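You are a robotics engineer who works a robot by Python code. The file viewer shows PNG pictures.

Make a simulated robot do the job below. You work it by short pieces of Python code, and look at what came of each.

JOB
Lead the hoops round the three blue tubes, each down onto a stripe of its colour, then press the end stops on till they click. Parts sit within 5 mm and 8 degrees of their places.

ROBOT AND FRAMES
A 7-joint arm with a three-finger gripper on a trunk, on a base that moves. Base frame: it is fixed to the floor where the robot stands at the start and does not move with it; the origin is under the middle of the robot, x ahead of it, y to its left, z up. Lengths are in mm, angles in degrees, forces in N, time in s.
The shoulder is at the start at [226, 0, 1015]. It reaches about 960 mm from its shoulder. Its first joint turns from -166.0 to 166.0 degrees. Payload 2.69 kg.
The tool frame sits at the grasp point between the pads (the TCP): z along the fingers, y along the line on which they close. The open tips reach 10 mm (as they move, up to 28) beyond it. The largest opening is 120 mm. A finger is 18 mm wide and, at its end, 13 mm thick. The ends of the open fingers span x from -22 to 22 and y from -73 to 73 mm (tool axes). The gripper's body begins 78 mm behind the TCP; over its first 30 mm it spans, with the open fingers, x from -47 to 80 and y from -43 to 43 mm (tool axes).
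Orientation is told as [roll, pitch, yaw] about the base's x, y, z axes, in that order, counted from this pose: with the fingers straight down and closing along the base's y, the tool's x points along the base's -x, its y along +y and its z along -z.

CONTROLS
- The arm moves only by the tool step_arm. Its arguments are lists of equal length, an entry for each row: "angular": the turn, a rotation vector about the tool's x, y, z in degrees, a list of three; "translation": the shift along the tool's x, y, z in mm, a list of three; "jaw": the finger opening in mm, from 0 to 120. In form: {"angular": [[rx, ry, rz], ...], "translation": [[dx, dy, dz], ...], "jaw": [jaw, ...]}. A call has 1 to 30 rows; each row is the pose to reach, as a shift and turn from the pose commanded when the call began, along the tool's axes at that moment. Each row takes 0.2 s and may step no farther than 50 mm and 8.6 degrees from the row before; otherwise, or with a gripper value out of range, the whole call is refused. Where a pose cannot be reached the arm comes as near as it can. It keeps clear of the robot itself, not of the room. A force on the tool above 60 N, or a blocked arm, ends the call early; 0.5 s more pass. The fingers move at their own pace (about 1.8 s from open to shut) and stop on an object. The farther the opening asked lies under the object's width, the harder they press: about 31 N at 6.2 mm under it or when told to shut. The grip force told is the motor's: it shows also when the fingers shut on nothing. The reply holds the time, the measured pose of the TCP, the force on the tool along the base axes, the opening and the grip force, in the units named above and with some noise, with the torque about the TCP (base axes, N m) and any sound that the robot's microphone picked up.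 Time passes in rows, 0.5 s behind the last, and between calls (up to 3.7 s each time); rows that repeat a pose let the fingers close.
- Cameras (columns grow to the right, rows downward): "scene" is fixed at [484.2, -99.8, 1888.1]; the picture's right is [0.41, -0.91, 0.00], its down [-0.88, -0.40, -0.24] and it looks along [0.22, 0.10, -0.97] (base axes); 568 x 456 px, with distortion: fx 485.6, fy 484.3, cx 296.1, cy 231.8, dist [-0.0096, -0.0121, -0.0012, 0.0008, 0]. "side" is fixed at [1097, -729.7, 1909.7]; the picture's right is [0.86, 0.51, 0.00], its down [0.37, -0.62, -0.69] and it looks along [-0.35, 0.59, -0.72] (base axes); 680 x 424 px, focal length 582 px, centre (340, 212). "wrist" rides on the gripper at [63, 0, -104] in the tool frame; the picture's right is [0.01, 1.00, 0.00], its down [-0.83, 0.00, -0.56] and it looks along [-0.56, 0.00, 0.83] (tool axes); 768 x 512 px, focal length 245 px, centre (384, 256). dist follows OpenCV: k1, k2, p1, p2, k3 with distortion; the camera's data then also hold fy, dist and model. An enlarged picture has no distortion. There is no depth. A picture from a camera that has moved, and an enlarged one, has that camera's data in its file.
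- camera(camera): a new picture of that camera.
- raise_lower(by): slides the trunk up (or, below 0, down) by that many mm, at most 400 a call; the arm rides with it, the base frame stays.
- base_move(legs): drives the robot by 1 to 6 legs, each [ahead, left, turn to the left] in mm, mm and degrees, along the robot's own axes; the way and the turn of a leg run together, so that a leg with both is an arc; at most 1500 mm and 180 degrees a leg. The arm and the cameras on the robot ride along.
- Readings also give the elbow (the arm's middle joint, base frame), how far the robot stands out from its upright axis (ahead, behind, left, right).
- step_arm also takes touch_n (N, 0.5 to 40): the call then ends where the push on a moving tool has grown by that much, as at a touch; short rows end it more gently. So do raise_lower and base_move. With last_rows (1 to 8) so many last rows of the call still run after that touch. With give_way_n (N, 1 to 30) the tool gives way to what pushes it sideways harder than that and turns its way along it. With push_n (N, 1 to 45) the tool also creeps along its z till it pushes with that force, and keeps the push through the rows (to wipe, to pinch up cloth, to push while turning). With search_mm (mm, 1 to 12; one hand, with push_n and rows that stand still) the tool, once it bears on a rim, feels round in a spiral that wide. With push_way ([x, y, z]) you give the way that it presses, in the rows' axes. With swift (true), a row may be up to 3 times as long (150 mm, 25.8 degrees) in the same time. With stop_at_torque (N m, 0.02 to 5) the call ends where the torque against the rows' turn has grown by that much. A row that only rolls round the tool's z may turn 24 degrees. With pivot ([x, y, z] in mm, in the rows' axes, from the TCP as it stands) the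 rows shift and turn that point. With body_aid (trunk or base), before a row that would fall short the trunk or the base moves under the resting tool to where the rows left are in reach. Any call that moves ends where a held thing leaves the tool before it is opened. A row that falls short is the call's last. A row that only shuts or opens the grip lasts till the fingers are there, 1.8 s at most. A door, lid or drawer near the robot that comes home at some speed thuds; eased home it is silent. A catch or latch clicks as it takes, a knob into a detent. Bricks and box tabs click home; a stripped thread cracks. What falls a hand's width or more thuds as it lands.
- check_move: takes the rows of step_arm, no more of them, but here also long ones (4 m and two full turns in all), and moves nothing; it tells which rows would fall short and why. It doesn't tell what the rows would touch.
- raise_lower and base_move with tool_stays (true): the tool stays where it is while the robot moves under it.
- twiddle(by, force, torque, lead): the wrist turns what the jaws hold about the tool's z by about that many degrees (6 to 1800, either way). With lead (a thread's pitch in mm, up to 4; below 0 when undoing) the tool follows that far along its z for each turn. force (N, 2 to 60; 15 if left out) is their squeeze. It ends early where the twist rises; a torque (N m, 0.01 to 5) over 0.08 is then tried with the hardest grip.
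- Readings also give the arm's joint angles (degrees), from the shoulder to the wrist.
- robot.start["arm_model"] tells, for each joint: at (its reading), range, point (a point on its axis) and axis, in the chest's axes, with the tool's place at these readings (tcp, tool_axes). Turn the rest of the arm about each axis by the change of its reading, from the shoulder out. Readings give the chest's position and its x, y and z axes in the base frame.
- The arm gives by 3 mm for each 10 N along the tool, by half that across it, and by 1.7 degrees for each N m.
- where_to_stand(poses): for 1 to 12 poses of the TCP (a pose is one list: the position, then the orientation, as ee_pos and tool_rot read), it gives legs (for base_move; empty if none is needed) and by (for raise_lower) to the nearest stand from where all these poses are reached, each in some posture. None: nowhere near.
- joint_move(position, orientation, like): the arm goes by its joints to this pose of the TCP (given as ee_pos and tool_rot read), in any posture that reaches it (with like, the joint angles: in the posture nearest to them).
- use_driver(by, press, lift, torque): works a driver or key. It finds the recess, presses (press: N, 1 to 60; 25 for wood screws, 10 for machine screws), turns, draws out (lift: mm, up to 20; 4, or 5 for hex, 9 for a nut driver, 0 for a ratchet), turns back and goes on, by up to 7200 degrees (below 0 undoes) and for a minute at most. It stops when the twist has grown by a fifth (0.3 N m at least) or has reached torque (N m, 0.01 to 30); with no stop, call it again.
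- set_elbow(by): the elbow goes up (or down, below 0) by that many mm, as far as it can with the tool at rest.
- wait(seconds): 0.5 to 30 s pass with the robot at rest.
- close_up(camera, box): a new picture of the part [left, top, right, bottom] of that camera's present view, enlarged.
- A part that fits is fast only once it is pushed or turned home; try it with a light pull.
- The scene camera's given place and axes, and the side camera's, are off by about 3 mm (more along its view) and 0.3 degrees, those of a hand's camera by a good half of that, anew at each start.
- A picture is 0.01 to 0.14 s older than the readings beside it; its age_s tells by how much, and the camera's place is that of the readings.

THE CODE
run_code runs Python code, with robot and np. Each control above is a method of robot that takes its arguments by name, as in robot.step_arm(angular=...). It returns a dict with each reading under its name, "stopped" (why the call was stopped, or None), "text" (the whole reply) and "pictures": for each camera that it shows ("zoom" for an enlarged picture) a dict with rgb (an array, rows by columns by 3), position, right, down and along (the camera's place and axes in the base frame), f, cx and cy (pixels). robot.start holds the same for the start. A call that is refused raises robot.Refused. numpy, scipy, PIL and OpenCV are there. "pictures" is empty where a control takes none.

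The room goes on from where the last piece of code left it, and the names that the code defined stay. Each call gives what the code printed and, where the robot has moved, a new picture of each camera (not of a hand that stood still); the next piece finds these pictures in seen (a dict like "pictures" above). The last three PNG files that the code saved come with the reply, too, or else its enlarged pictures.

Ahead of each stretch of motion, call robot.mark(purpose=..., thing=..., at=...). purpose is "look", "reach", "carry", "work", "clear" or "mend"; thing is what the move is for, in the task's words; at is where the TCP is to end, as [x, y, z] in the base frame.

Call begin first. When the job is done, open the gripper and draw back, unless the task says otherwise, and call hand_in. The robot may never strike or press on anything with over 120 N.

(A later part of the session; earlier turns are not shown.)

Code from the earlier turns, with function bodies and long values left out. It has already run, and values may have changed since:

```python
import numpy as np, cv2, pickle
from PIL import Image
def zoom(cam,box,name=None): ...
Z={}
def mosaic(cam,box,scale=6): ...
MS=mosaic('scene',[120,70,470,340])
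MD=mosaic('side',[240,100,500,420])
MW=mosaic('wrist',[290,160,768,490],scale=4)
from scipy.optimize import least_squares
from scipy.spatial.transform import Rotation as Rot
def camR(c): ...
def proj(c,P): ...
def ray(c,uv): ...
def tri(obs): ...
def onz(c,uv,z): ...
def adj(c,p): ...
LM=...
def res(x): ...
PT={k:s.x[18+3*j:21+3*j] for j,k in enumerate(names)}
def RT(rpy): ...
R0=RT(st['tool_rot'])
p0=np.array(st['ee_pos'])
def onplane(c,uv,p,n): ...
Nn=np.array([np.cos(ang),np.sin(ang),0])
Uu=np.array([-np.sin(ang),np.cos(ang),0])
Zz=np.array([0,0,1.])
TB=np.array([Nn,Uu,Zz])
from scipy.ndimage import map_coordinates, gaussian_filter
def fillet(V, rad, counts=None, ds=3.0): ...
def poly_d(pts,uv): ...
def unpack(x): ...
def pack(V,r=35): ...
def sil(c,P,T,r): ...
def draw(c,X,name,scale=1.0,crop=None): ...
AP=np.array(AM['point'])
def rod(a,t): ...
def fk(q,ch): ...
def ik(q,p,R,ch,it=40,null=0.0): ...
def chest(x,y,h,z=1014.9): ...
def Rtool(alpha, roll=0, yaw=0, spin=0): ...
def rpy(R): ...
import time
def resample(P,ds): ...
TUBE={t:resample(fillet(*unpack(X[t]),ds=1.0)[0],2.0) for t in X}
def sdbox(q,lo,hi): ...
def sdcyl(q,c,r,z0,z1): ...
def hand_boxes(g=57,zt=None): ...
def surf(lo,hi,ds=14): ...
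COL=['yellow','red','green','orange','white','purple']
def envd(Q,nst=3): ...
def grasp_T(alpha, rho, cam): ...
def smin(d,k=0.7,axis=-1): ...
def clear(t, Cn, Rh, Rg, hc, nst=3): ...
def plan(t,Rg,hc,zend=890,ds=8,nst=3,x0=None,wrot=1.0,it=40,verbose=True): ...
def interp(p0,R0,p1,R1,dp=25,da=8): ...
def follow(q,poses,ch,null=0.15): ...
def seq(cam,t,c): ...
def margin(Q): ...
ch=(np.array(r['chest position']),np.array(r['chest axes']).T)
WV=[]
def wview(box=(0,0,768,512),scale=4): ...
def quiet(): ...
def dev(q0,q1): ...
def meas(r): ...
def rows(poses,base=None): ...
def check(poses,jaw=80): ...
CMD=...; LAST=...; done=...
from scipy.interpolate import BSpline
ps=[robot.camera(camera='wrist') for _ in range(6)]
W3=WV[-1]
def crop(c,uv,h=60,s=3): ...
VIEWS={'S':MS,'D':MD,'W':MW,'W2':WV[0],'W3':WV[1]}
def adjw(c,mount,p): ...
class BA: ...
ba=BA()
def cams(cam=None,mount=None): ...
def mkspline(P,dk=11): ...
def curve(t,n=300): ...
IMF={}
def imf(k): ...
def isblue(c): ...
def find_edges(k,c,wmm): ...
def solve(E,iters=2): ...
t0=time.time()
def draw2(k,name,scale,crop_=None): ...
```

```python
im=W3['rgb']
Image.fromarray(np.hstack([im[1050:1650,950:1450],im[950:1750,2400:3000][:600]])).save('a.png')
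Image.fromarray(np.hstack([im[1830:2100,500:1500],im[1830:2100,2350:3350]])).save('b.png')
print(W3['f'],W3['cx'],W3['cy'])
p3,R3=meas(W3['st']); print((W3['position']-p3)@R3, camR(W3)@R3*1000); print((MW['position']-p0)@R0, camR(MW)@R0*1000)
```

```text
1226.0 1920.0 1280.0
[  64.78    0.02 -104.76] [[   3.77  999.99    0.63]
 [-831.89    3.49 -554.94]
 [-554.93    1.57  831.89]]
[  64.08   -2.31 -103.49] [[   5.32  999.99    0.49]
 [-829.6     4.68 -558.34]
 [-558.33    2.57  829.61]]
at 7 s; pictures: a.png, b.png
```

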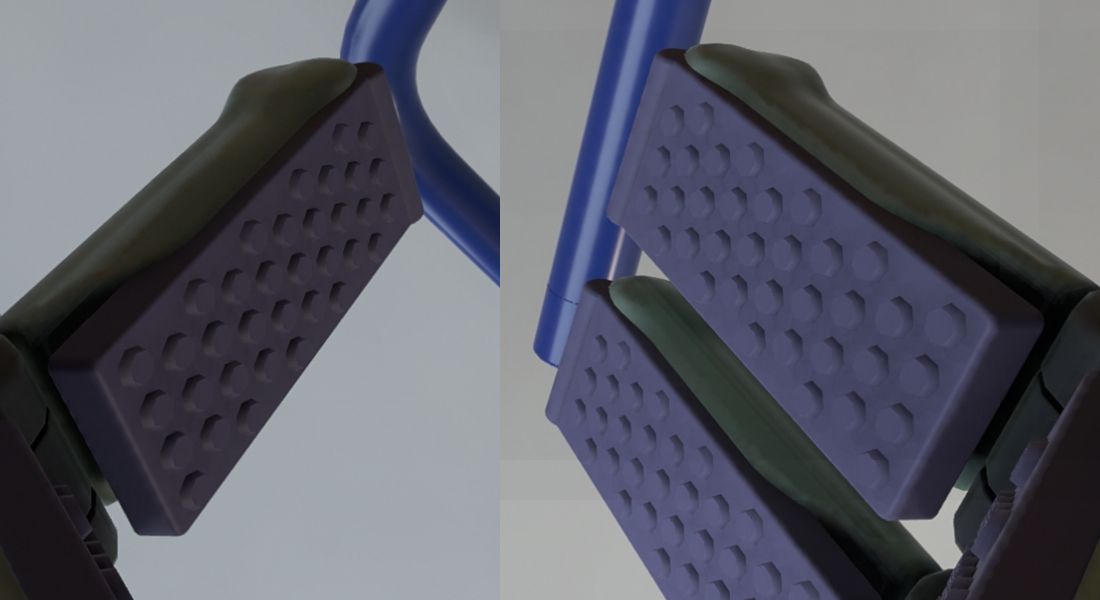

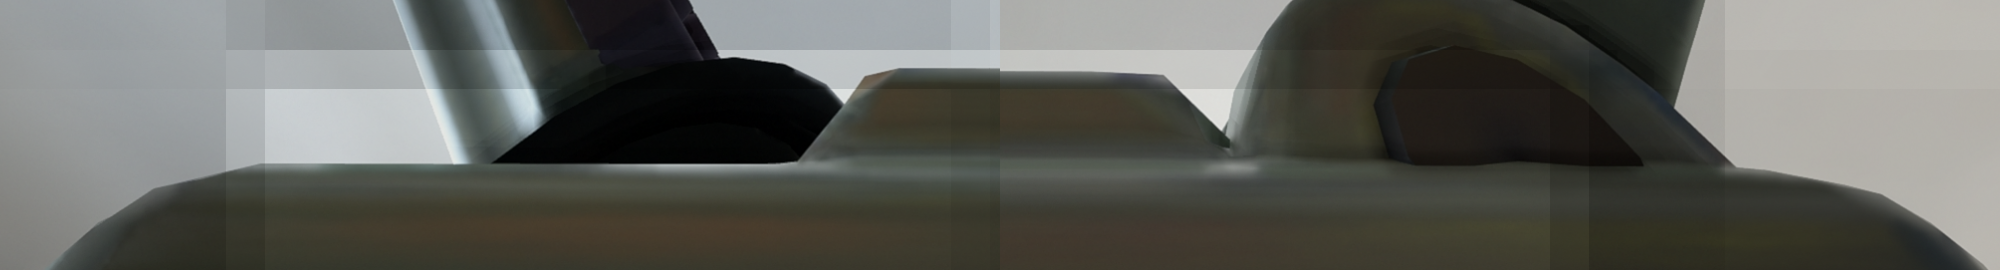

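```python
# given (nominal) hand camera in the tool frame
Rn=np.array([[0.0052,1,0.0005],[-0.8305,0.004,-0.557],[-0.557,0.0023,0.8305]]); u_,s_,v_=np.linalg.svd(Rn); Rn=u_@v_
CAMN=dict(position=np.array([63.2,-0.2,-104.]),right=Rn[0],down=Rn[1],along=Rn[2],f=W3['f'],cx=W3['cx'],cy=W3['cy'])
def hres(x):
    c=adjw(CAMN,x[:6],np.zeros(6)); hw,zt,hw2,zb=x[6:10]; r=[]
    for P,uv in [((hw,-60.3,zt),(1331,1116)),((-hw,-60.3,zt),(1373,1265)),((13+hw,60.3,zt),(2557,1002)),((13-hw,60.3,zt),(2508,1166)),((-13+hw,60.3,zt),(2490,1232)),((-13-hw,60.3,zt),(2446,1362)),
                 ((x[10],-x[11],x[12]),(653,2018)),((x[10],x[11],x[12]),(3232,2024))]:
        r.append((proj(c,P)-uv)/3)
    return np.concatenate(r+[x[:3]/1.7,x[3:6]/0.2,[(hw-8.8)/0.4,(zt-9)/1,hw2,zb,(x[11]-41)/2]])
s=least_squares(hres,np.r_[np.zeros(6),9,9,0,0,25,41,-82]); print(s.x,s.cost); cov=np.linalg.inv(s.jac.T@s.jac); print(np.sqrt(np.diag(cov))[:6])
MOUNT0=s.x[:6]; MOUNTW=np.linalg.cholesky(np.linalg.inv(cov[:6,:6]+np.diag([.3,.3,.3,.04,.04,.04])**2)).T
import inspect
SOLVE_SRC=None
def solve(E,iters=2,tang=4.0):
    vk=list(VIEWS); tk=list(ba.sp); pk=list(LM)
    for _ in range(iters):
        nc=6*len(vk)+6; oT={}; o=nc+1
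        for t in tk: oT[t]=o; o+=ba.sp[t][1].size
        oP={k:o+3*i for i,k in enumerate(pk)}; NP=o+3*len(pk)
        xc=np.r_[np.concatenate([ba.cam[k] for k in vk]),ba.mount]
        CC=lambda x:cams({k:x[6*i:6*i+6] for i,k in enumerate(vk)},x[-6:])
        G=[]
        for k in vk:
            for t in tk:
                e=[x for x in E.get(k,[]) if x[0]==t]
                if not e: continue
                s=np.array([x[1] for x in e]); kn,c=ba.sp[t]; b=BSpline(kn,c,3); T=b(s,1); T/=np.linalg.norm(T,axis=1,keepdims=True)
                G.append((k,t,np.array([x[2] for x in e]),b(s),T,BSpline.design_matrix(s,kn,3).toarray(),np.array([x[3] for x in e])))
        def eres(cs,full=False):
            R=[];Wv=[]
            for k,t,uv,P,T,B,dist in G:
                w=np.cross(ray(cs[k],uv),T); w/=np.linalg.norm(w,axis=1,keepdims=True); d=((P-cs[k]['position'])*w).sum(1); w*=np.sign(d)[:,None]
                R.append(np.abs(d)-ba.r); Wv.append(w)
            return (np.concatenate(R),Wv) if full else np.concatenate(R)
        def lres(cs,pt): return np.concatenate([(proj(cs[c],pt[k])-uv)/(1.2 if c in('S','D','W') else 2.5) for k in pk for c,uv in LM[k].items()])
        cs=CC(xc); r1,Wv=eres(cs,True); r2=lres(cs,ba.pt)
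        J1=np.zeros((len(r1),NP)); J2=np.zeros((len(r2),NP))
        for i in range(nc):
            x=xc.copy(); x[i]+=1e-3; c2=CC(x); J1[:,i]=(eres(c2)-r1)/1e-3; J2[:,i]=(lres(c2,ba.pt)-r2)/1e-3
        J1[:,nc]=-1; o=0; sg=[]
        for g,w in zip(G,Wv):
            n=len(w); J1[o:o+n,oT[g[1]]:oT[g[1]]+g[5].shape[1]*3]=(g[5][:,:,None]*w[:,None,:]).reshape(n,-1); o+=n; sg.append(0.25+g[6]/2500)
        for k in pk:
            for j in range(3):
                pt=dict(ba.pt); pt[k]=pt[k]+np.eye(3)[j]*1e-2; J2[:,oP[k]+j]=(lres(cs,pt)-r2)/1e-2
        sg=np.concatenate(sg); wt=1/sg/np.sqrt(1+(r1/(1.5*sg))**2)
        rows_=[J1*wt[:,None],J2]; rhs=[r1*wt,r2]
        sp_=np.concatenate([[3,3,3,.3,.3,.3] if k in 'SD' else [.8,.8,.8,.1,.1,.1] for k in vk])
        Jp=np.zeros((nc,NP)); Jp[:nc-6,:nc-6]=np.diag(1/sp_); Jp[nc-6:,nc-6:nc]=MOUNTW; rows_.append(Jp); rhs.append(np.r_[xc[:-6]/sp_,MOUNTW@(xc[-6:]-MOUNT0)])
        for ks in (['py','pr','pg','po','pw','pp'],['A','B','C'],['sFL','sBL','sFR'],['TFR','TBL','TFL']):
            Jz=np.zeros((len(ks),NP)); M=(np.eye(len(ks))-1/len(ks))/0.3
            for j,k in enumerate(ks): Jz[:,oP[k]+2]=M[:,j]
            rows_.append(Jz); rhs.append(M@np.array([ba.pt[k][2] for k in ks]))
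        for t in tk:
            kn,c=ba.sp[t]; m=len(c); ss=np.linspace(0,1,m); Bm=BSpline.design_matrix(ss,kn,3).toarray(); T=BSpline(kn,c,3)(ss,1); T/=np.linalg.norm(T,axis=1,keepdims=True)
            def add(M,r): Jx=np.zeros((len(M),NP)); Jx[:,oT[t]:oT[t]+3*m]=M; rows_.append(Jx); rhs.append(r)
            D3=np.kron(np.diff(Bm,3,axis=0),np.eye(3))/1.2; add(D3,D3@c.ravel())
            D1=np.kron(np.diff(Bm,axis=0),np.eye(3))/1.5; add(D1,np.zeros(len(D1)))
            add(np.kron(Bm[-1:],np.eye(3)[2:])/5,np.array([(c[-1,2]-798)/5]))
            for idx in (list(range(0,4)),list(range(m-9,m))):
                Mx=np.kron(np.diff(Bm[idx],axis=0),np.eye(3)[:2])/0.1; add(Mx,Mx@c.ravel())
            Jx=np.zeros((3,NP)); Jx[:,oT[t]:oT[t]+3]=np.eye(3)/0.3; Jx[:,oP['t'+t]:oP['t'+t]+3]=-np.eye(3)/0.3; rows_.append(Jx); rhs.append((c[0]-ba.pt['t'+t])/0.3)
        J=np.vstack(rows_); rr=np.concatenate(rhs); dx=-np.linalg.solve(J.T@J+1e-6*np.eye(NP),J.T@rr)
        xc=xc+dx[:nc]; ba.cam={k:xc[6*i:6*i+6] for i,k in enumerate(vk)}; ba.mount=xc[-6:]; ba.r+=dx[nc]
        for t in tk: kn,c=ba.sp[t]; ba.sp[t]=(kn,c+dx[oT[t]:oT[t]+c.size].reshape(-1,3))
        for k in pk: ba.pt[k]=ba.pt[k]+dx[oP[k]:oP[k]+3]
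    o=0; rep={}
    for g in G: rep.setdefault(g[0],[]).append(r1[o:o+len(g[3])]); o+=len(g[3])
    return 'r %.2f '%ba.r+str({k:(len(np.concatenate(v)),round(float(np.percentile(np.abs(np.concatenate(v)),90)),2)) for k,v in rep.items()})+' lm %.2f'%np.sqrt((r2**2).mean())
def refit(ws=(2,1.5,1.5)):
    for w in ws:
        cs=cams(); E={k:find_edges(k,cs[k],w) for k in VIEWS}; o=solve(E,3)
        ba.sp={t:mkspline(curve(t,700)[1]) for t in ba.sp}
    print(o); print({k:v.round(2).tolist() for k,v in ba.cam.items()},ba.mount)
refit()
for k in ('tL','tM','tR','py','pr','pp','A','B','C','sFL','bFL','rFR','TFR'): print(k,TB@ba.pt[k])
for t in 'LMR':
    s,P,T=curve(t,700); ds=np.linalg.norm(np.diff(P,axis=0),axis=1); kap=np.linalg.norm(np.diff(T,axis=0),axis=1)/ds
    print(t,'len',ds.sum().round(),'foot',TB@P[-60],'rmin',(1/gaussian_filter(kap,5).max()).round(1)); print((P[::35]@TB.T).round().astype(int).tolist())
```

```text
[ -0.9   -1.49  -0.32  -0.04  -0.06   0.01   8.89   8.8    0.    -0.    23.45  40.89 -84.21] 1.763506290054612
[0.21 0.63 0.75 0.19 0.1  0.08]
r 11.08 {'S': (912, 0.28), 'D': (586, 0.41), 'W': (156, 0.14), 'W2': (118, 0.14), 'W3': (914, 0.14)} lm 0.56
{'S': [-0.03, -0.78, -0.43, 0.28, 0.09, -0.0], 'D': [-1.07, -3.35, -2.69, -0.03, 0.02, 0.05], 'W': [-0.09, 0.66, 0.22, -0.01, 0.0, 0.09], 'W2': [-0.01, -0.12, 0.01, 0.01, 0.0, -0.02], 'W3': [0.18, -0.25, -0.04, -0.02, -0.04, -0.0]} [-1.03 -1.56 -0.48  0.04 -0.14  0.1 ]
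tL [ 771.78  106.97 1068.22]
tM [ 831.8   -13.05 1168.32]
tR [ 761.94 -368.27 1138.82]
py [592.07  92.8  816.51]
pr [591.48   2.84 816.39]
pp [ 592.25 -357.95  816.63]
A [685.65  -2.42 812.  ]
B [ 685.47 -202.08  812.1 ]
C [918.83 -87.66 811.98]
sFL [761.54  -2.89 800.29]
bFL [742.1   16.14 797.26]
rFR [ 556.75 -397.21  789.84]
TFR [ 523.35 -521.5   777.8 ]
L len 1055.0 foot [705.48 -76.28 809.39] rmin 0.3
[[772, 107, 1068], [772, 107, 1123], [772, 107, 1132], [772, 107, 1077], [772, 107, 1027], [772, 107, 1049], [772, 107, 996], [772, 107, 941], [775, 99, 888], [792, 50, 879], [805, 22, 917], [810, 19, 972], [812, -30, 989], [812, -63, 953], [812, -63, 899], [807, -61, 844], [831, -62, 813], [775, -68, 811], [721, -74, 810], [666, -81, 807]]
M len 711.0 foot [ 808.11 -194.58  799.91] rmin 0.5
[[832, -13, 1169], [832, -13, 1134], [832, -16, 1098], [832, -47, 1092], [832, -81, 1105], [832, -115, 1118], [832, -149, 1132], [831, -183, 1139], [829, -212, 1119], [826, -231, 1088], [823, -249, 1057], [820, -248, 1022], [817, -227, 993], [814, -206, 964], [812, -194, 930], [812, -193, 894], [812, -193, 858], [812, -193, 822], [817, -190, 800], [784, -205, 800]]
R len 780.0 foot [ 814.06 -331.54  826.5 ] rmin 0.4
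[[762, -369, 1139], [762, -368, 1177], [762, -368, 1198], [762, -367, 1158], [762, -368, 1118], [762, -368, 1078], [762, -369, 1039], [773, -399, 1030], [786, -432, 1047], [800, -466, 1053], [806, -473, 1016], [807, -473, 977], [810, -473, 937], [812, -455, 906], [812, -416, 911], [812, -377, 919], [812, -340, 915], [811, -332, 877], [813, -332, 838], [814, -331, 798]]
at 7 s; pictures: none, as the robot has not moved
```

```python
def clean(P,top):
    P=resample(P,1.0); k=len(P)-np.argmax(P[::-1,2]>890); P=P[:k]
    ft=P[-6:].mean(0); P=np.vstack([P,[ft[0],ft[1],880]])
    j=np.argmax(P[:,2]<top[2]-25); tp=P[j:j+10].mean(0)
    return np.vstack([[tp[0],tp[1],top[2]],P[j+3:]])
ba.sp={t:mkspline(clean(TUBE[t]+np.array([-1.8,0,0])@TB,ba.pt['t'+t])) for t in TUBE}
def solve(E,iters=2):
    vk=list(VIEWS); tk=list(ba.sp); pk=list(LM)
    for _ in range(iters):
        nc=6*len(vk)+6; oT={}; o=nc+1; NB={}
        for t in tk:
            kn,c=ba.sp[t]; m=len(c); oT[t]=o; o+=2*m
            T=np.gradient(c,axis=0); T/=np.linalg.norm(T,axis=1,keepdims=True); E1=Nn-T*(T@Nn)[:,None]; E1/=np.linalg.norm(E1,axis=1,keepdims=True); E2=np.cross(T,E1)
            M=np.zeros((3*m,2*m))
            for i in range(m): M[3*i:3*i+3,2*i]=E1[i]; M[3*i:3*i+3,2*i+1]=E2[i]
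            NB[t]=M
        oP={k:o+3*i for i,k in enumerate(pk)}; NP=o+3*len(pk)
        xc=np.r_[np.concatenate([ba.cam[k] for k in vk]),ba.mount]
        CC=lambda x:cams({k:x[6*i:6*i+6] for i,k in enumerate(vk)},x[-6:])
        G=[]
        for k in vk:
            for t in tk:
                e=[x for x in E.get(k,[]) if x[0]==t]
                if not e: continue
                s=np.array([x[1] for x in e]); kn,c=ba.sp[t]; b=BSpline(kn,c,3); T=b(s,1); T/=np.linalg.norm(T,axis=1,keepdims=True)
                G.append((k,t,np.array([x[2] for x in e]),b(s),T,BSpline.design_matrix(s,kn,3).toarray(),np.array([x[3] for x in e])))
        def eres(cs,full=False):
            R=[];Wv=[]
            for k,t,uv,P,T,B,dist in G:
                w=np.cross(ray(cs[k],uv),T); w/=np.linalg.norm(w,axis=1,keepdims=True); d=((P-cs[k]['position'])*w).sum(1); w*=np.sign(d)[:,None]
                R.append(np.abs(d)-ba.r); Wv.append(w)
            return (np.concatenate(R),Wv) if full else np.concatenate(R)
        def lres(cs,pt): return np.concatenate([(proj(cs[c],pt[k])-uv)/(1.2 if c in('S','D','W') else 2.5) for k in pk for c,uv in LM[k].items()])
        cs=CC(xc); r1,Wv=eres(cs,True); r2=lres(cs,ba.pt)
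        J1=np.zeros((len(r1),NP)); J2=np.zeros((len(r2),NP))
        for i in range(nc):
            x=xc.copy(); x[i]+=1e-3; c2=CC(x); J1[:,i]=(eres(c2)-r1)/1e-3; J2[:,i]=(lres(c2,ba.pt)-r2)/1e-3
        J1[:,nc]=-1; o=0; sg=[]
        for g,w in zip(G,Wv):
            n=len(w); M=NB[g[1]]; J1[o:o+n,oT[g[1]]:oT[g[1]]+M.shape[1]]=(g[5][:,:,None]*w[:,None,:]).reshape(n,-1)@M; o+=n; sg.append(0.25+g[6]/2500)
        for k in pk:
            for j in range(3):
                pt=dict(ba.pt); pt[k]=pt[k]+np.eye(3)[j]*1e-2; J2[:,oP[k]+j]=(lres(cs,pt)-r2)/1e-2
        sg=np.concatenate(sg); wt=1/sg/np.sqrt(1+(r1/(1.5*sg))**2)
        rows_=[J1*wt[:,None],J2]; rhs=[r1*wt,r2]
        sp_=np.concatenate([[3,3,3,.3,.3,.3] if k in 'SD' else [.8,.8,.8,.1,.1,.1] for k in vk])
        Jp=np.zeros((nc,NP)); Jp[:nc-6,:nc-6]=np.diag(1/sp_); Jp[nc-6:,nc-6:nc]=MOUNTW; rows_.append(Jp); rhs.append(np.r_[xc[:-6]/sp_,MOUNTW@(xc[-6:]-MOUNT0)])
        for ks in (['py','pr','pg','po','pw','pp'],['A','B','C'],['sFL','sBL','sFR'],['TFR','TBL','TFL']):
            Jz=np.zeros((len(ks),NP)); M=(np.eye(len(ks))-1/len(ks))/0.3
            for j,k in enumerate(ks): Jz[:,oP[k]+2]=M[:,j]
            rows_.append(Jz); rhs.append(M@np.array([ba.pt[k][2] for k in ks]))
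        for t in tk:
            kn,c=ba.sp[t]; m=len(c); ss=np.linspace(0,1,m); Bm=BSpline.design_matrix(ss,kn,3).toarray()
            def add(M,r): Jx=np.zeros((len(M),NP)); Jx[:,oT[t]:oT[t]+2*m]=M; rows_.append(Jx); rhs.append(r)
            D3=np.kron(np.diff(Bm,3,axis=0),np.eye(3))/1.5; add(D3@NB[t],D3@c.ravel()); add(np.eye(2*m)/30,np.zeros(2*m))
            for idx in (list(range(0,4)),list(range(m-3,m))):
                Mx=np.kron(np.diff(c.T*0+np.eye(m)[:3]*0,axis=0)[:0].reshape(0,m) if False else np.diff(np.eye(m)[idx],axis=0),np.eye(3)[:2])/0.1; add(Mx@NB[t],Mx@c.ravel())
            Jx=np.zeros((2,NP)); Jx[:,oT[t]:oT[t]+2*m]=NB[t][:2]/0.3; Jx[:,oP['t'+t]:oP['t'+t]+2]=-np.eye(2)/0.3; rows_.append(Jx); rhs.append((c[0]-ba.pt['t'+t])[:2]/0.3)
        J=np.vstack(rows_); rr=np.concatenate(rhs); dx=-np.linalg.solve(J.T@J+1e-6*np.eye(NP),J.T@rr)
        xc=xc+dx[:nc]; ba.cam={k:xc[6*i:6*i+6] for i,k in enumerate(vk)}; ba.mount=xc[-6:]; ba.r+=dx[nc]
        for t in tk: kn,c=ba.sp[t]; ba.sp[t]=(kn,c+(NB[t]@dx[oT[t]:oT[t]+2*len(c)]).reshape(-1,3))
        for k in pk: ba.pt[k]=ba.pt[k]+dx[oP[k]:oP[k]+3]
    o=0; rep={}
    for g in G: rep.setdefault(g[0],[]).append(r1[o:o+len(g[3])]); o+=len(g[3])
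    return 'r %.2f '%ba.r+str({k:(len(np.concatenate(v)),round(float(np.percentile(np.abs(np.concatenate(v)),90)),2)) for k,v in rep.items()})+' lm %.2f'%np.sqrt((r2**2).mean())
def refit(ws=(2,1.5,1.5)):
    for w in ws:
        cs=cams(); E={k:find_edges(k,cs[k],w) for k in VIEWS}; o=solve(E,2)
        ba.sp={t:mkspline(clean(curve(t,700)[1],ba.pt['t'+t]),9) for t in ba.sp}
    print(o); print({k:v.round(2).tolist() for k,v in ba.cam.items()},ba.mount)
def report():
    for k in ('tL','tM','tR','py','pr','pp','A','B','C','sFL','bFL','rFR','TFR'): print(k,TB@ba.pt[k],end='; ')
    print()
refit((8,8,6,5,3,2,1.5,1.5)); report()
for t in 'LMR':
    s,P,T=curve(t,700); ds=np.linalg.norm(np.diff(P,axis=0),axis=1); kap=np.linalg.norm(np.diff(T,axis=0),axis=1)/ds
    print(t,'len',ds.sum().round(),'foot',TB@P[-10],'rmin',(1/gaussian_filter(kap,5).max()).round(1)); print((P[::35]@TB.T).round().astype(int).tolist())
def plotc(extra=None,name='a.png'):
    im=np.full((900,1500,3),255,np.uint8)
    for t in 'LMR':
        P=curve(t,700)[1]@TB.T
        cv2.polylines(im,[np.int32(np.c_[(150-P[:,1])*2.2,(1190-P[:,2])*2.2])],False,(0,0,200),2); cv2.polylines(im,[np.int32(np.c_[(150-P[:,1])*2.2,890-(P[:,0]-750)*2.2])],False,(200,0,0),1)
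    Image.fromarray(im).resize((1000,600)).save(name)
plotc()
```

```text
r 11.07 {'S': (1336, 0.27), 'D': (928, 0.41), 'W': (294, 0.13), 'W2': (233, 0.15), 'W3': (1331, 0.12)} lm 0.58
{'S': [-0.55, -1.41, -0.09, 0.29, 0.05, -0.02], 'D': [-2.37, -3.61, -2.51, -0.01, -0.02, 0.03], 'W': [-0.09, 0.49, 0.6, -0.01, -0.0, 0.08], 'W2': [-0.05, -0.22, 0.1, 0.02, -0.01, -0.03], 'W3': [0.61, -0.59, 0.75, -0.01, -0.05, -0.02]} [-1.14 -1.37 -0.65  0.09 -0.15  0.1 ]
tL [ 771.66  106.3  1069.14]; tM [ 831.49  -13.72 1169.32]; tR [ 761.58 -368.57 1139.77]; py [592.21  92.15 817.62]; pr [591.61   2.25 817.5 ]; pp [ 592.26 -358.29  817.76]; A [685.7   -3.07 813.23]; B [ 685.46 -202.59  813.34]; C [918.7  -88.26 813.23]; sFL [761.54  -3.55 801.58]; bFL [742.13  15.5  798.52]; rFR [ 556.8  -397.5   791.01]; TFR [ 523.4  -521.66  779.06]; 
L len 530.0 foot [811.67 -63.55 886.83] rmin 25.6
[[772, 107, 1069], [772, 107, 1043], [772, 107, 1016], [772, 107, 989], [772, 107, 963], [772, 107, 936], [772, 106, 910], [776, 95, 887], [784, 72, 880], [793, 47, 881], [802, 26, 894], [805, 21, 920], [807, 21, 946], [810, 18, 972], [811, -1, 988], [811, -28, 990], [812, -53, 983], [812, -63, 959], [812, -63, 932], [812, -64, 906]]
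M len 555.0 foot [ 811.77 -193.52  887.15] rmin 15.8
[[832, -14, 1169], [832, -14, 1142], [832, -14, 1114], [831, -26, 1091], [831, -53, 1095], [831, -79, 1105], [831, -105, 1115], [831, -130, 1125], [831, -156, 1136], [831, -183, 1140], [829, -207, 1127], [827, -223, 1104], [825, -237, 1081], [823, -251, 1057], [821, -251, 1029], [818, -237, 1006], [816, -220, 984], [814, -205, 961], [812, -195, 935], [812, -193, 907]]
R len 536.0 foot [ 811.56 -333.32  886.9 ] rmin 14.8
[[762, -368, 1140], [762, -368, 1113], [762, -369, 1086], [762, -368, 1059], [763, -372, 1033], [771, -394, 1029], [780, -417, 1040], [787, -438, 1055], [798, -462, 1058], [803, -473, 1036], [805, -473, 1009], [807, -473, 982], [808, -473, 955], [810, -472, 929], [811, -458, 908], [812, -432, 909], [812, -406, 914], [812, -379, 920], [812, -353, 923], [812, -335, 906]]
at 7 s; pictures: a.png
```

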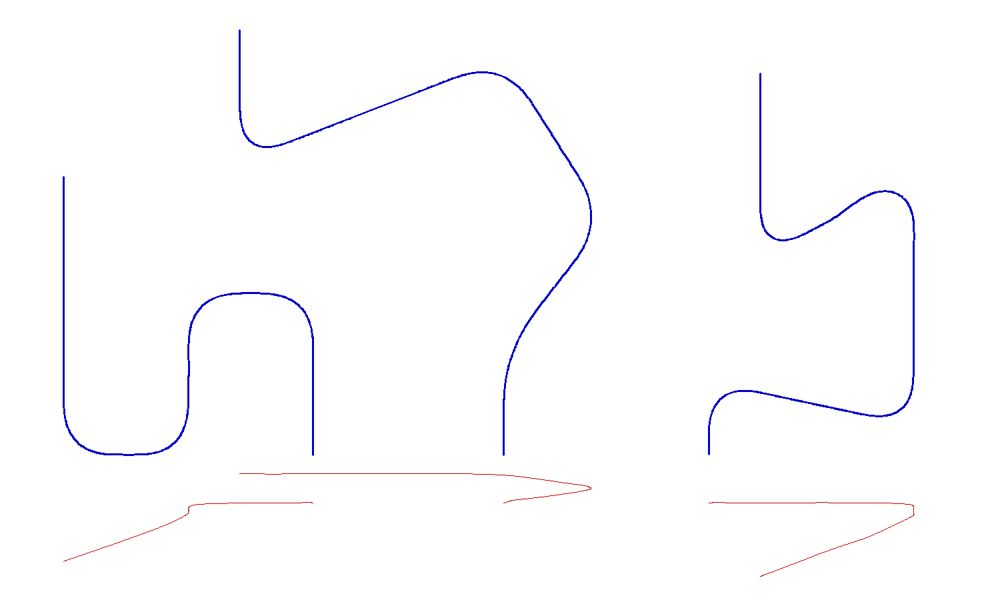

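```python
cs=cams(); c=cs['W3']; PT=ba.pt
FOOT={t:curve(t,700)[1][-10]*[1,1,0] for t in 'LMR'}
for t in 'LMR':
    d=c['position']-FOOT[t]; d[2]=0; d/=np.linalg.norm(d); side=np.cross(d,Zz)
    out=[]
    for z in (805,828,850,862):
        a=np.arange(-25,25,0.05); uv=proj(c,FOOT[t]+[0,0,z]+a[:,None]*side); pr=cv2.remap(imf('W3'),uv[None,:,0].astype(np.float32),uv[None,:,1].astype(np.float32),cv2.INTER_LINEAR)[0]
        g=np.linalg.norm(np.gradient(pr,axis=0),axis=1); out.append((round(a[np.argmax(g*(a<-14))],1),round(a[np.argmax(g*(a>14))],1)))
    zs=np.arange(790,900,0.05); uv=proj(c,FOOT[t]+d*17.5+zs[:,None]*Zz); pr=cv2.remap(imf('W3'),uv[None,:,0].astype(np.float32),uv[None,:,1].astype(np.float32),cv2.INTER_LINEAR)[0]
    g=gaussian_filter(np.linalg.norm(np.gradient(pr,axis=0),axis=1),4)
    print(t,np.array(out).tolist(),[round(float(zs[i]),1) for i in range(1,len(g)-1) if g[i]>g[i-1] and g[i]>=g[i+1] and g[i]>0.6])
def circ(c,cen,r,ax=Zz,n=90):
    e1=np.cross(ax,[0.3,0.9,0.1]); e1/=np.linalg.norm(e1); e2=np.cross(ax,e1); a=np.linspace(0,2*np.pi,n,endpoint=False)
    return proj(c,cen+r*(np.cos(a)[:,None]*e1+np.sin(a)[:,None]*e2))
def over(c,circles,cen,h,s):
    uv=proj(c,cen); x,y=int(uv[0])-h,int(uv[1])-h; im=np.zeros((2*h,2*h,3),np.uint8); b=c['rgb'][max(0,y):y+2*h,max(0,x):x+2*h]; im[max(0,-y):max(0,-y)+b.shape[0],max(0,-x):max(0,-x)+b.shape[1]]=b
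    im=cv2.resize(im,None,fx=s,fy=s,interpolation=cv2.INTER_CUBIC)
    for a in circles:
        for p in (circ(c,*a)-[x,y]+0.5)*s-0.5: cv2.circle(im,(int(round(p[0]*4)),int(round(p[1]*4))),4,(0,255,255),-1,cv2.LINE_AA,2)
    return im
P=PT['pp']*[1,1,0]; cc=[(P+[0,0,824],29),(P+[0,0,824],19),(P+[0,0,813],29),(P+[0,0,802],29),(P+[0,0,791],29)]
Image.fromarray(np.hstack([over(cs[k],cc,P+[0,0,812],100,3) for k in ('S','D','W')])).save('a.png')
```

```text
L [[-17.8, 18.0], [-17.9, 18.0], [-17.9, 17.9], [-16.8, 16.8]] [791.0, 799.0, 801.2, 809.1, 819.0, 829.1, 839.0, 849.1, 859.1, 877.2]
M [[-17.9, 18.1], [-18.0, 18.1], [-18.0, 18.0], [-16.7, 16.7]] [798.9, 809.0, 819.0, 829.0, 839.3, 849.3, 859.0, 877.1]
R [[-17.8, 18.0], [-17.8, 18.0], [-17.7, 18.0], [-16.6, 16.9]] [790.5, 797.9, 798.9, 801.1, 809.0, 819.0, 829.4, 839.1, 849.0, 859.3, 877.0]
at 7 s; pictures: a.png
```

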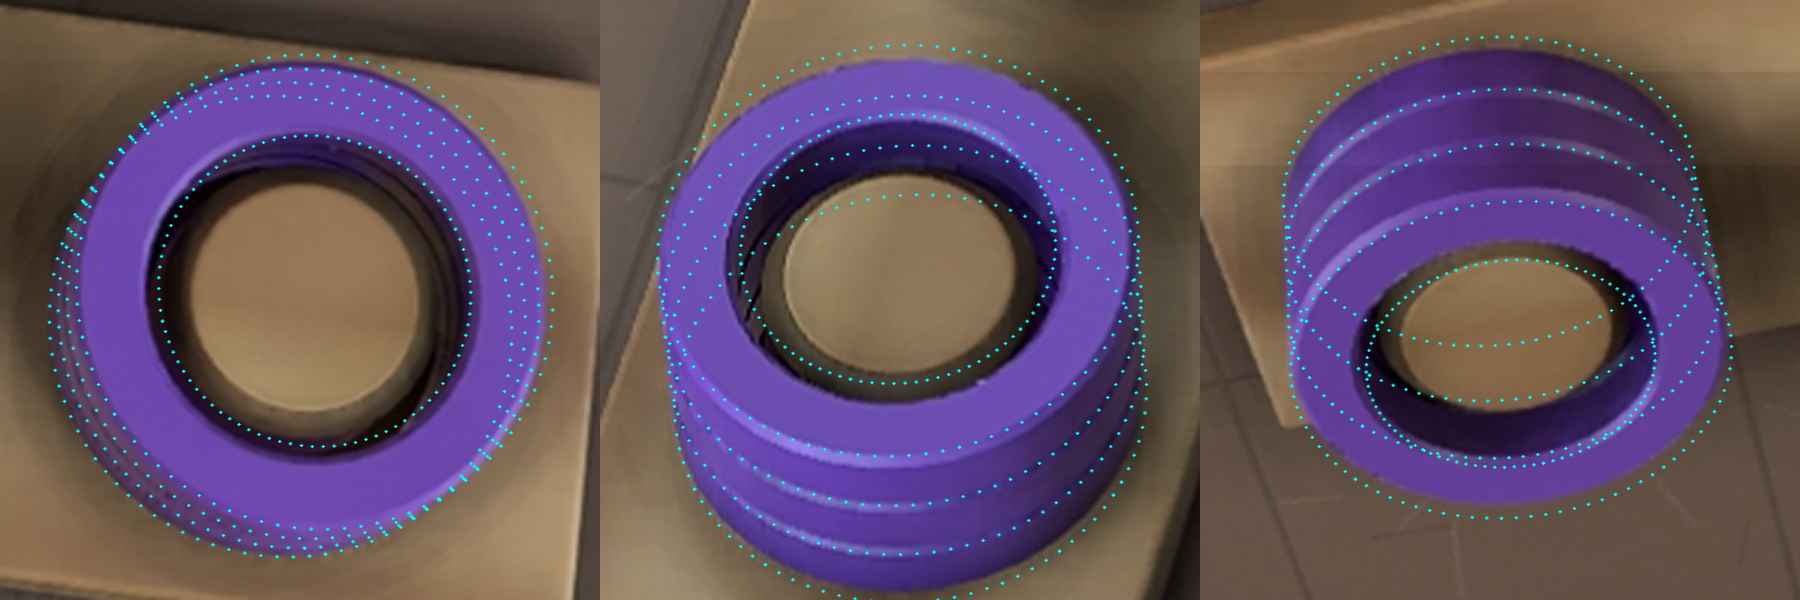

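```python
HH=10.0; HR_O=28.5; HR_I=20.0; RTUBE=11.0; ZRACK=791.5; ZBOARD=799.0; ZTAB=779.2
PEG={c:PT['p'+c[0]].copy() for c in COL}
ims=[]
for k in ('S','D'):
    row=[]
    for c_ in COL:
        P=PEG[c_]*[1,1,0]; cc=[(P+[0,0,820.7],28.5,Zz,40),(P+[0,0,820.7],20,Zz,40)]+([(P+[0,0,792.3],28.5,Zz,40)] if k=='D' else [])
        row.append(over(cs[k],cc,P+[0,0,812],95,1.6 if False else 2))
    ims.append(np.hstack(row))
Image.fromarray(np.vstack(ims)).resize((1824,608),Image.LANCZOS).save('a.png')
cD5=adj(Z['d5'],ba.cam['D']); cS5=adj(Z['s5'],ba.cam['S'])
pc,Rc=CMD
for nm,uv in {'cam1':(330,329),'cam2':(308,312),'cam3':(365,320)}.items():
    print(nm,[((onplane(cD5,uv,pc+Rc[:,1]*y,Rc[:,1])-pc)@Rc).round().tolist() for y in (-15,-22,-30)])
for nm,uv in {'b1':(277,275),'b2':(377,303),'b3':(278,213),'b4':(380,240)}.items(): print(nm,(onplane(cD5,uv,pc-Rc[:,1]*43,Rc[:,1])-pc)@Rc)
for nm,(a,b) in {'knuckle thumb':((382,121),(440,319)),'knuckle finger':((181,90),(522,106)),'wrist cap':((222,386),(116,84)),'box':((238,164),(362,116))}.items():
    P,e=tri([(cS5,a),(cD5,b)]); print(nm,(P-pc)@Rc,e)
```

```text
cam1 [[82.0, -15.0, -118.0], [74.0, -22.0, -116.0], [65.0, -30.0, -113.0]]
cam2 [[73.0, -15.0, -130.0], [65.0, -22.0, -128.0], [56.0, -30.0, -125.0]]
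cam3 [[68.0, -15.0, -99.0], [60.0, -22.0, -97.0], [52.0, -30.0, -94.0]]
b1 [  19.42  -43.   -137.08]
b2 [ 22.28 -43.   -84.29]
b3 [ -24.99  -43.   -135.91]
b4 [-23.13 -43.   -83.35]
knuckle thumb [-11.45 -74.37 -43.32] [0.5, 0.5]
knuckle finger [-25.65  70.6  -43.15] [0.4, 0.4]
wrist cap [ -46.36   -2.99 -235.26] [0.8, 0.8]
box [ -58.59    8.17 -101.37] [8.0, 8.0]
at 7 s; pictures: a.png
```

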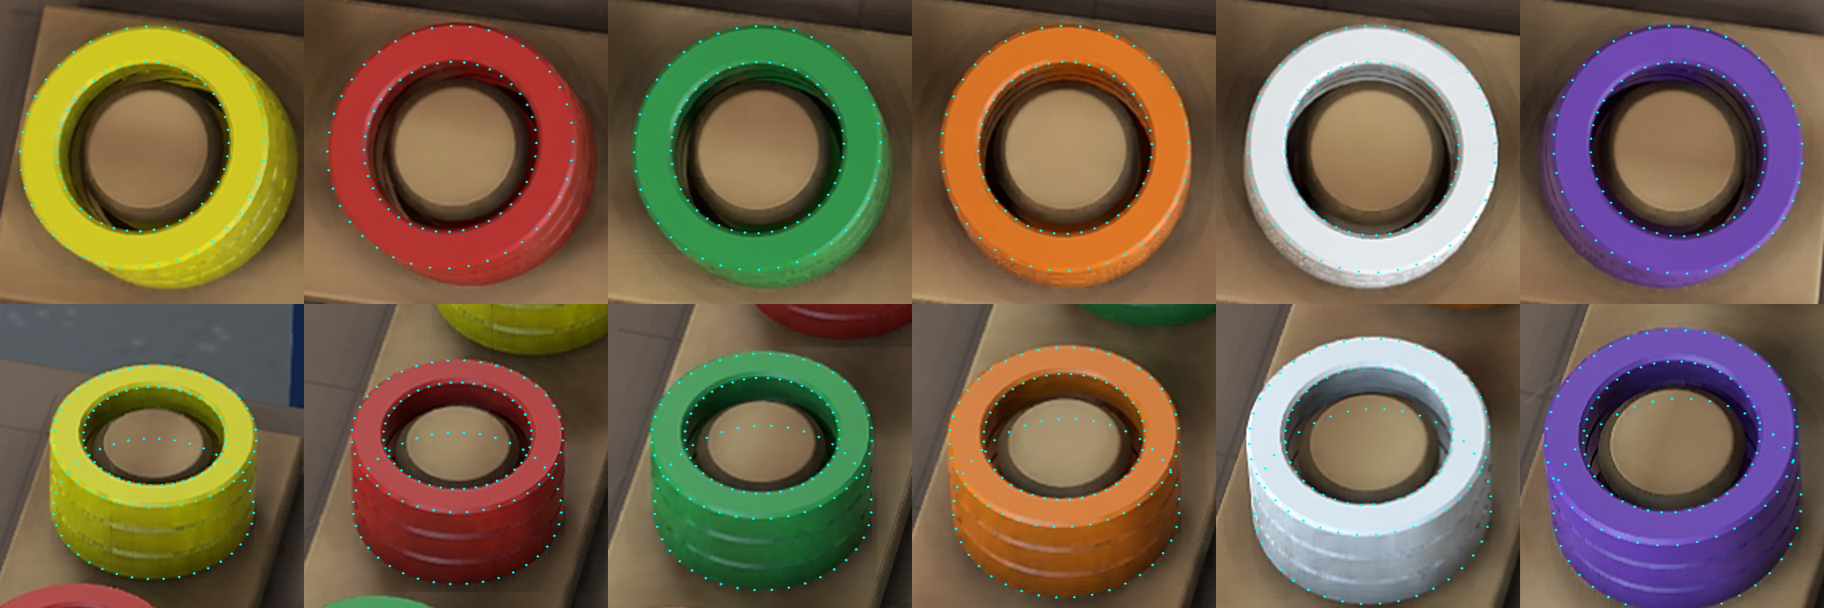

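```python
def settubes():
    global TUBE,FOOT,TOP
    TUBE={};FOOT={};TOP={}
    for t in 'LMR':
        P=curve(t,700)[1]; FOOT[t]=P[-10]*[1,1,0]; TOP[t]=P[0].copy(); TUBE[t]=resample(np.vstack([P,FOOT[t]+[0,0,ZBOARD]]),2.0)
settubes()
def ztip(g): return 28-(58.4-np.sqrt(58.4**2-(g/2-17.5)**2))
def hand_boxes(g=56):
    zt=ztip(g); h=g/2
    fing=[((-9,-h-13,zt-48),(9,-h,zt)),((-22,h,zt-48),(22,h+13,zt))]
    rest=[((-11,-h-22,-80),(11,-h+3,zt-44)),((-25,h-3,-80),(25,h+22,zt-44)),((-28,-43,-141),(28,43,-78)),((-47,-19,-128),(-28,19,-82)),((28,-19,-131),(80,19,-96))]
    return fing,rest
NST={c:3 for c in COL}; STOPS=['A','B','C']
def envd(Q,nst=None):
    q=Q@TB.T
    d=np.minimum(sdbox(q,(523,-522,740),(962,156,ZTAB)),sdbox(q,(742,-413,770),(882,16,ZBOARD)))
    d=np.minimum(d,sdbox(q,(557,-398,770),(627,132,ZRACK))); d=np.minimum(d,966-q[...,0])
    for c in COL:
        n=NST[c] if nst is None else nst
        d=np.minimum(d,sdcyl(Q,PEG[c],18,780,817.8))
        if n: d=np.minimum(d,sdcyl(Q,PEG[c],HR_O+0.5,780,ZRACK+HH*n))
    for k in STOPS: d=np.minimum(d,sdcyl(Q,PT[k],22.5,770,813.4))
    return d
HS=np.vstack([surf(*b_,ds=19) for b_ in hand_boxes()[1][2:]])
WSP=np.array([[0,0,-150],[0,0,-172],[0,0,-195],[0,0,-235.]]); WSR=np.array([36,38,46,57])
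def clear(t,Cn,Rh,Rg,hc,nst=3,IDX=None):
    Rt=Rh@Rg; Pt=Cn-Rt@hc; P=TUBE[t]
    if IDX is None:
        d=np.linalg.norm(P[None]-Cn[:,None],axis=-1); IDX=np.argsort(d,axis=1)[:,:80]
    Pn=P[IDX]; q=(Pn[:,:40]-Cn[:,None])@Rh
    a=np.abs(np.linalg.norm(q[...,:2],axis=-1)-(HR_O+HR_I)/2)-(HR_O-HR_I)/2; b=np.abs(q[...,2])-HH/2
    dh=np.hypot(np.maximum(a,0),np.maximum(b,0))+np.minimum(np.maximum(a,b),0)-RTUBE
    up=q[...,2]>0; ch=np.stack([np.where(up,dh,99).min(1),np.where(~up,dh,99).min(1)],1)
    fing,rest=hand_boxes(); qn=(Pn-Pt[:,None])@Rt; 
    cf=np.stack([np.where(m,sdbox(qn,*b_),99).min(1) for b_ in fing for m in (qn[...,0]>hc[0],qn[...,0]<=hc[0])],1)-RTUBE
    PA=np.vstack([P[::4]]+[TUBE[o][::8] for o in TUBE if o!=t]); qa=(PA[None]-Pt[:,None])@Rt
    cb=np.stack([sdbox(qa,*b_).min(1) for b_ in rest],1)-RTUBE
    low=Cn[:,2]<975; ce=np.full((len(Cn),2),99.)
    ce[low,0]=envd(Pt[low,None]+HS@Rt[low].transpose(0,2,1),nst).min(1)
    ce[low,1]=(envd(Pt[low,None]+WSP@Rt[low].transpose(0,2,1),nst)-WSR).min(1)
    return ch,cf,cb,ce,Pt,Rt
SHO=ch[0]+ch[1]@AP[1]
def plan(t,Rg,hc,zend=884,ds=7,nst=3,x0=None,wrot=1.0,it=40,verbose=True,endyaw=0,endpitch=0,reach=675):
    P=TUBE[t]; P=np.vstack([P[0]+[0,0,10],P]); k=len(P)-np.argmax(P[::-1,2]>zend); C=resample(P[:k+1],ds); N=len(C)
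    if x0 is not None and len(x0)!=N: x0=np.stack([np.interp(np.linspace(0,1,N),np.linspace(0,1,len(x0)),x0[:,i]) for i in range(5)],1)
    T=np.gradient(C,axis=0); T/=np.linalg.norm(T,axis=1,keepdims=True)
    E1=Nn-T*(T@Nn)[:,None]; E1/=np.linalg.norm(E1,axis=1,keepdims=True); E2=np.cross(T,E1)
    ro=np.degrees(np.unwrap(np.arctan2(T@Uu,-T[:,2])))
    IDX=np.argsort(np.linalg.norm(TUBE[t][None]-C[:,None],axis=-1),axis=1)[:,:80]
    def build(x):
        x=x.reshape(N,5); Cn=C+E1*x[:,:1]+E2*x[:,1:2]
        Rh=TB.T@Rot.from_euler('XYZ',x[:,2:5],degrees=True).as_matrix(); return x,Cn,Rh
    def rs(x):
        x,Cn,Rh=build(x); ch,cf,cb,ce,Pt,Rt=clear(t,Cn,Rh,Rg,hc,nst,IDX)
        wr=np.linalg.norm(Pt-Rt[:,:,2]*235.4-SHO,axis=1)
        r=np.c_[np.exp(np.minimum((5.5-ch)/2.0,5))*2,np.exp(np.minimum((5.5-cf)/2.0,5))*2,np.maximum(0,16-cb)*0.7,np.maximum(0,16-ce)*0.7,x[:,:2]*0.08,(Rt[:,:,2]@np.array([Uu,Zz]).T)*0.8,np.maximum(0,wr-reach)*0.2]
        bc=np.zeros((N,5)); bc[0]=x[0]*[2,2,.5,.3,0]; bc[-1]=(x[-1]-[0,0,0,endpitch,endyaw])*[5,5,1,1,.7]
        d1=np.zeros((N,6)); d1[:-1,:3]=np.diff(x[:,2:5],axis=0)*[0.13,0.3,0.3]*wrot; d1[:-1,3:]=np.diff(Rt[:,:,2],axis=0)*18*wrot
        d2=np.zeros((N,5)); d2[1:-1,:3]=np.diff(x[:,2:5],2,axis=0)*0.3; d2[1:-1,3:5]=np.diff(x[:,:2],2,axis=0)*0.8
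        return np.c_[r,bc,d1,d2].ravel()
    if x0 is None:
        x0=np.zeros((N,5)); x0[:,2]=gaussian_filter(ro,1.5,mode='nearest')
    x=x0.ravel().copy(); r=rs(x); m=len(r)//N; lam=0.3; sc=np.tile([1,1,.1,.1,.1],N)
    for k in range(it):
        J=np.zeros((N*m,N*5))
        for g in range(3):
            for j in range(5):
                xx=x.reshape(N,5).copy(); xx[g::3,j]+=0.02; d=((rs(xx.ravel())-r)/0.02).reshape(N,m)
                for i in range(g,N,3): a,b=max(0,i-1),min(N,i+2); J[a*m:b*m,i*5+j]=d[a:b].ravel()
        Hs=J.T@J; gr=J.T@r; c0=r@r
        for _ in range(8):
            xn=x-np.linalg.solve(Hs+lam*np.diag(sc),gr); rn=rs(xn)
            if rn@rn<c0: x,r=xn,rn; lam/=2.5; break
            lam*=4
        if c0-r@r<2e-4*c0: break
    x,Cn,Rh=build(x); ch,cf,cb,ce,Pt,Rt=clear(t,Cn,Rh,Rg,hc,nst)
    if verbose: print(t,'it',k,'cost %.0f'%(r@r/2),'hoop %.1f finger %.1f body %.1f env %.1f'%(ch.min(),cf.min(),cb.min(),ce.min()),'roll',x[:,2].min().round(),x[:,2].max().round(),'pitch',x[:,3].min().round(),x[:,3].max().round(),'yaw',x[:,4].min().round(),x[:,4].max().round())
    return dict(x=x,C=Cn,Rh=Rh,Pt=Pt,Rt=Rt,ch=ch,cf=cf,cb=cb,ce=ce,ro=ro,Rg=Rg,hc=hc)
t0=time.time(); PL={}
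for al in (20,15):
    PL['L',al]=plan('L',grasp_T(al,0,'down'),np.array([7.3,0,20.])); print(time.time()-t0)
for al in (20,):
    for t in 'RM': PL[t,al]=plan(t,grasp_T(al,0,'down'),np.array([7.3,0,20.]),nst=2); print(time.time()-t0)
pl=PL['L',20]; print(np.c_[pl['C']@TB.T,pl['ro'],pl['x'],pl['ch'].min(1),pl['cf'].min(1),pl['cb'].min(1),pl['ce'].min(1)][::3].round().astype(int))
```

```text
L it 18 cost 119 hoop 5.3 finger 5.5 body 15.2 env 15.7 roll -175.0 0.0 pitch -19.0 -0.0 yaw -1.0 31.0
7.249241828918457
L it 30 cost 112 hoop 5.4 finger 5.5 body 15.3 env 15.9 roll -176.0 0.0 pitch -18.0 0.0 yaw 1.0 30.0
19.248918294906616
R it 24 cost 1015 hoop 2.5 finger 3.0 body 15.1 env 15.1 roll -110.0 98.0 pitch -26.0 -0.0 yaw -17.0 43.0
29.216460466384888
M it 17 cost 92 hoop 5.2 finger 5.5 body 16.9 env 41.0 roll -110.0 33.0 pitch -8.0 1.0 yaw -23.0 3.0
34.72666883468628
[[ 772  107 1079    0    0    0    0    0    0   10   17   36   99]
 [ 772  106 1058    0    0    0    0   -1    0    9   17   31   99]
 [ 772  106 1037    0    0    0    0   -1    0    9   17   25   99]
 [ 772  107 1016    0    0    0    0   -1    0    9   17   24   99]
 [ 772  107  995    0    0    0    0   -2   -1    9   17   24   99]
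 [ 772  107  974    0    0    0    0   -3   -1    9   17   25  120]
 [ 772  107  954    0    0    0    0   -4   -1    9   17   25   97]
 [ 772  107  933    0    0    0   -2   -6    0    8   16   27   73]
 [ 772  106  912   -5    0    0  -12   -8    1    8   13   27   45]
 [ 774  100  893  -36    0    1  -35  -13    2    8    9   23   21]
 [ 780   84  882  -76    0    1  -64  -16    3    7    9   20   25]
 [ 787   64  880  -90    0    0  -88  -18    3    9   14   20   20]
 [ 794   45  882 -103    0    0 -110  -19    2    8   12   18   16]
 [ 800   29  892 -144   -1    1 -137  -19    2    7    8   16   16]
 [ 804   22  911 -174    0    1 -163  -17    2    7   11   16   18]
 [ 806   21  932 -180    0    0 -175  -15    6    8   16   19   32]
 [ 808   21  952 -179    0   -1 -170  -17    9    7   13   17   61]
 [ 810   16  972 -155    0   -3 -149  -19   16    6    7   15  116]
 [ 811    2  985 -113    0   -2 -124  -16   28    5    6   23   99]
 [ 811  -17  990  -91    0    0  -99  -11   29    7    8   28   99]
 [ 811  -38  988  -79    0   -1  -72   -7   30    8    8   27   99]
 [ 811  -55  978  -39   -1   -2  -48   -5   30    7    7   28   99]
 [ 811  -62  960   -6   -1   -1  -24   -3   25    6    7   24  138]
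 [ 812  -64  939    0    0    0   -8   -1   16    8   14   20  104]
 [ 812  -63  918    0    0    0   -1    0    9    9   17   24   84]
 [ 812  -63  897    0    0    0    0    0    4    9   17   23   62]]
at 7 s; pictures: none, as the robot has not moved
```

```python
LOG=[]
def dense(wps,vs,blend=0):
    # wps: list of (p,R); vs: top speed (mm a row) of each leg. Rounded corners.
    P=[wps[0][0]];Q=[Rot.from_matrix(wps[0][1]).as_quat()];V=[vs[0]]
    for (a,b),v in zip(zip(wps[:-1],wps[1:]),vs):
        for p,R in interp(*a,*b,1.0,0.4):
            q=Rot.from_matrix(R).as_quat(); P.append(p); Q.append(q if q@Q[-1]>0 else -q); V.append(v)
    P,Q,V=np.array(P),np.array(Q),np.array(V,float)
    if blend:
        def sm(A):
            k=min(len(A)-1,int(4*blend)); B=np.vstack([2*A[0]-A[k:0:-1],A,2*A[-1]-A[-2:-k-2:-1]]); return gaussian_filter(B,(blend,0),mode='nearest')[k:k+len(A)]
        P,Q=sm(P),sm(Q)
    return P,Q/np.linalg.norm(Q,axis=1,keepdims=True),V
def join(*parts):
    P=[parts[0][0]];Q=[parts[0][1]];V=[parts[0][2]]
    for p,q,v in parts[1:]:
        if q[0]@Q[-1][-1]<0: q=-q
        P.append(p[1:]);Q.append(q[1:]);V.append(v[1:])
    return np.vstack(P),np.vstack(Q),np.concatenate(V)
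def timed(path,wmax=7.8,acc=9.0,v0=3.0,v1=2.0,lat=None):
    P,Q,V=path; dp=np.linalg.norm(np.diff(P,axis=0),axis=1); da=np.degrees(2*np.arccos(np.clip(np.abs((Q[1:]*Q[:-1]).sum(1)),0,1)))
    ds=np.maximum(np.hypot(dp,da*1.5),1e-6); v=np.minimum(V[1:]*ds/np.maximum(dp,1e-6),wmax*ds/np.maximum(da,1e-6))
    v[0]=min(v[0],v0); v[-1]=min(v[-1],v1)
    for i in range(1,len(v)): v[i]=min(v[i],np.sqrt(v[i-1]**2+2*acc*ds[i]))
    for i in range(len(v)-2,-1,-1): v[i]=min(v[i],np.sqrt(v[i+1]**2+2*acc*ds[i]))
    t=np.r_[0,np.cumsum(ds/v)]; n=max(1,int(np.ceil(t[-1]))); tt=np.arange(1,n+1)*t[-1]/n
    Pn=np.stack([np.interp(tt,t,P[:,i]) for i in range(3)],1); Qn=np.stack([np.interp(tt,t,Q[:,i]) for i in range(4)],1)
    return list(zip(Pn,Rot.from_quat(Qn).as_matrix()))
JAW=120.
def step(poses,jaw=None,show=False,**kw):
    global LAST,CMD,JAW
    if jaw is None: jaw=JAW
    jw=[float(j) for j in (jaw if np.ndim(jaw) else [jaw]*len(poses))]
    rw=rows(poses); r=robot.step_arm(jaw=jw,**rw,**kw); LAST=r; JAW=jw[-1]
    if r['stopped']: print('STOPPED',r['stopped']); CMD=list(meas(r))
    else: CMD=[CMD[0]+CMD[1]@np.array(rw['translation'][-1]),CMD[1]@Rot.from_rotvec(np.radians(rw['angular'][-1])).as_matrix()]
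    p,R=meas(r); w=r['pictures'].get('wrist'); LOG.append(dict(cmd=(CMD[0].copy(),CMD[1].copy()),p=p,R=R,cam=None if w is None else {k:w[k] for k in ('position','right','down','along')},q=r['joint angles']))
    ex=[l for l in r['text'].split('\n') if l.split(':')[0] not in ('time','ee_pos','tool_rot','contact_force','moment','finger_gap','gripper_force','joint angles','elbow','trunk travel left (down, up)','robot x, y, heading','stands out','chest position','chest axes')]
    print('t%.0f n%d'%(r['time'],len(poses)),'err',(TB@(p-CMD[0])).round(1),(TB@np.degrees(Rot.from_matrix(R@CMD[1].T).as_rotvec())).round(1),'F',(TB@np.array(r['contact_force'])).round(1),'gap',r['finger_gap'],r['gripper_force'],'q',np.round(r['joint angles']).astype(int),*ex)
    if show: print(r['text'])
    return r
CAMT=adjw(CAMN,ba.mount,np.zeros(6))
def wcam(m,p=None,R=None):
    if p is None: p,R=CMD
    o=dict(m); o['position']=p+R@CAMT['position']; o['right'],o['down'],o['along']=camR(CAMT)@R.T; return o
def tool_of(c):
    R=camR(c).T@camR(CAMT); return c['position']-R@CAMT['position'],R
def localize(m,ws=(4,2,1.5)):
    c0=wcam(m); x=np.zeros(6); VIEWS['_']=m; IMF.pop('_',None)
    try:
        for w in ws:
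            e=find_edges('_',adj(c0,x),w)
            if len(e)<60: print('few edges',len(e)); return None
            uv=np.array([a[2] for a in e]); P=np.array([BSpline(*ba.sp[a[0]],3)(a[1]) for a in e]); T=np.array([BSpline(*ba.sp[a[0]],3)(a[1],1) for a in e])
            def rs(x):
                c=adj(c0,x); w_=np.cross(ray(c,uv),T); w_/=np.linalg.norm(w_,axis=1,keepdims=True)
                return np.r_[(np.abs(((P-c['position'])*w_).sum(1))-ba.r)/0.4,x[:3]/2,x[3:]/0.4]
            s=least_squares(rs,x,loss='soft_l1'); x=s.x
    finally: VIEWS.pop('_'); IMF.pop('_',None)
    p,R=tool_of(adj(c0,x)); print('loc',len(e),'res %.2f'%np.percentile(np.abs(s.fun[:-6]*0.4),90),'tool-cmd',(TB@(p-CMD[0])).round(1),(TB@np.degrees(Rot.from_matrix(R@CMD[1].T).as_rotvec())).round(2))
    return p,R
print(TB@(tool_of(cams()['W3'])[0]-CMD[0]),TB@np.degrees(Rot.from_matrix(tool_of(cams()['W3'])[1]@CMD[1].T).as_rotvec()))
HC0=np.array([7.3,0,20.])
def pick_pose(c,level,alpha=20,rho=2,bias=0.7,hc=HC0):
    R=TB.T@grasp_T(alpha,rho,'down'); cen=PEG[c]*[1,1,0]+Zz*(ZRACK+HH*(level-0.5))+Uu*bias
    return cen-R@hc,R
g=pick_pose('red',3)
ps=timed(dense([tuple(CMD),(g[0]-Nn*22+Zz*35,g[1]),g],[35,14],10))
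print(len(ps),check(ps,72))
robot.mark(purpose='reach',thing='red hoop',at=g[0].round().tolist())
step(ps,72)
m=mosaic('wrist',[180,20,590,400],scale=3); Image.fromarray(m['rgb']).save('a.png'); loc=localize(m)
```

```text
[-1.23 -1.07 -0.24] [ 0.13  0.1  -0.02]
9 every row is in reach
t10 n9 err [-0.4  0.8 -1.6] [-0.2 -0.1 -0.3] F [-0.6 -0.5 -0.4] gap 72.0 0.0 q [  19   77 -100  123    3  -88   92] joints allow a turn about the tool's z of: [140.0, -310.0]
loc 571 res 0.24 tool-cmd [-1.3 -0.9 -1.2] [-0.16  0.02 -0.11]
at 10 s; pictures: scene, wrist, side, a.png
```

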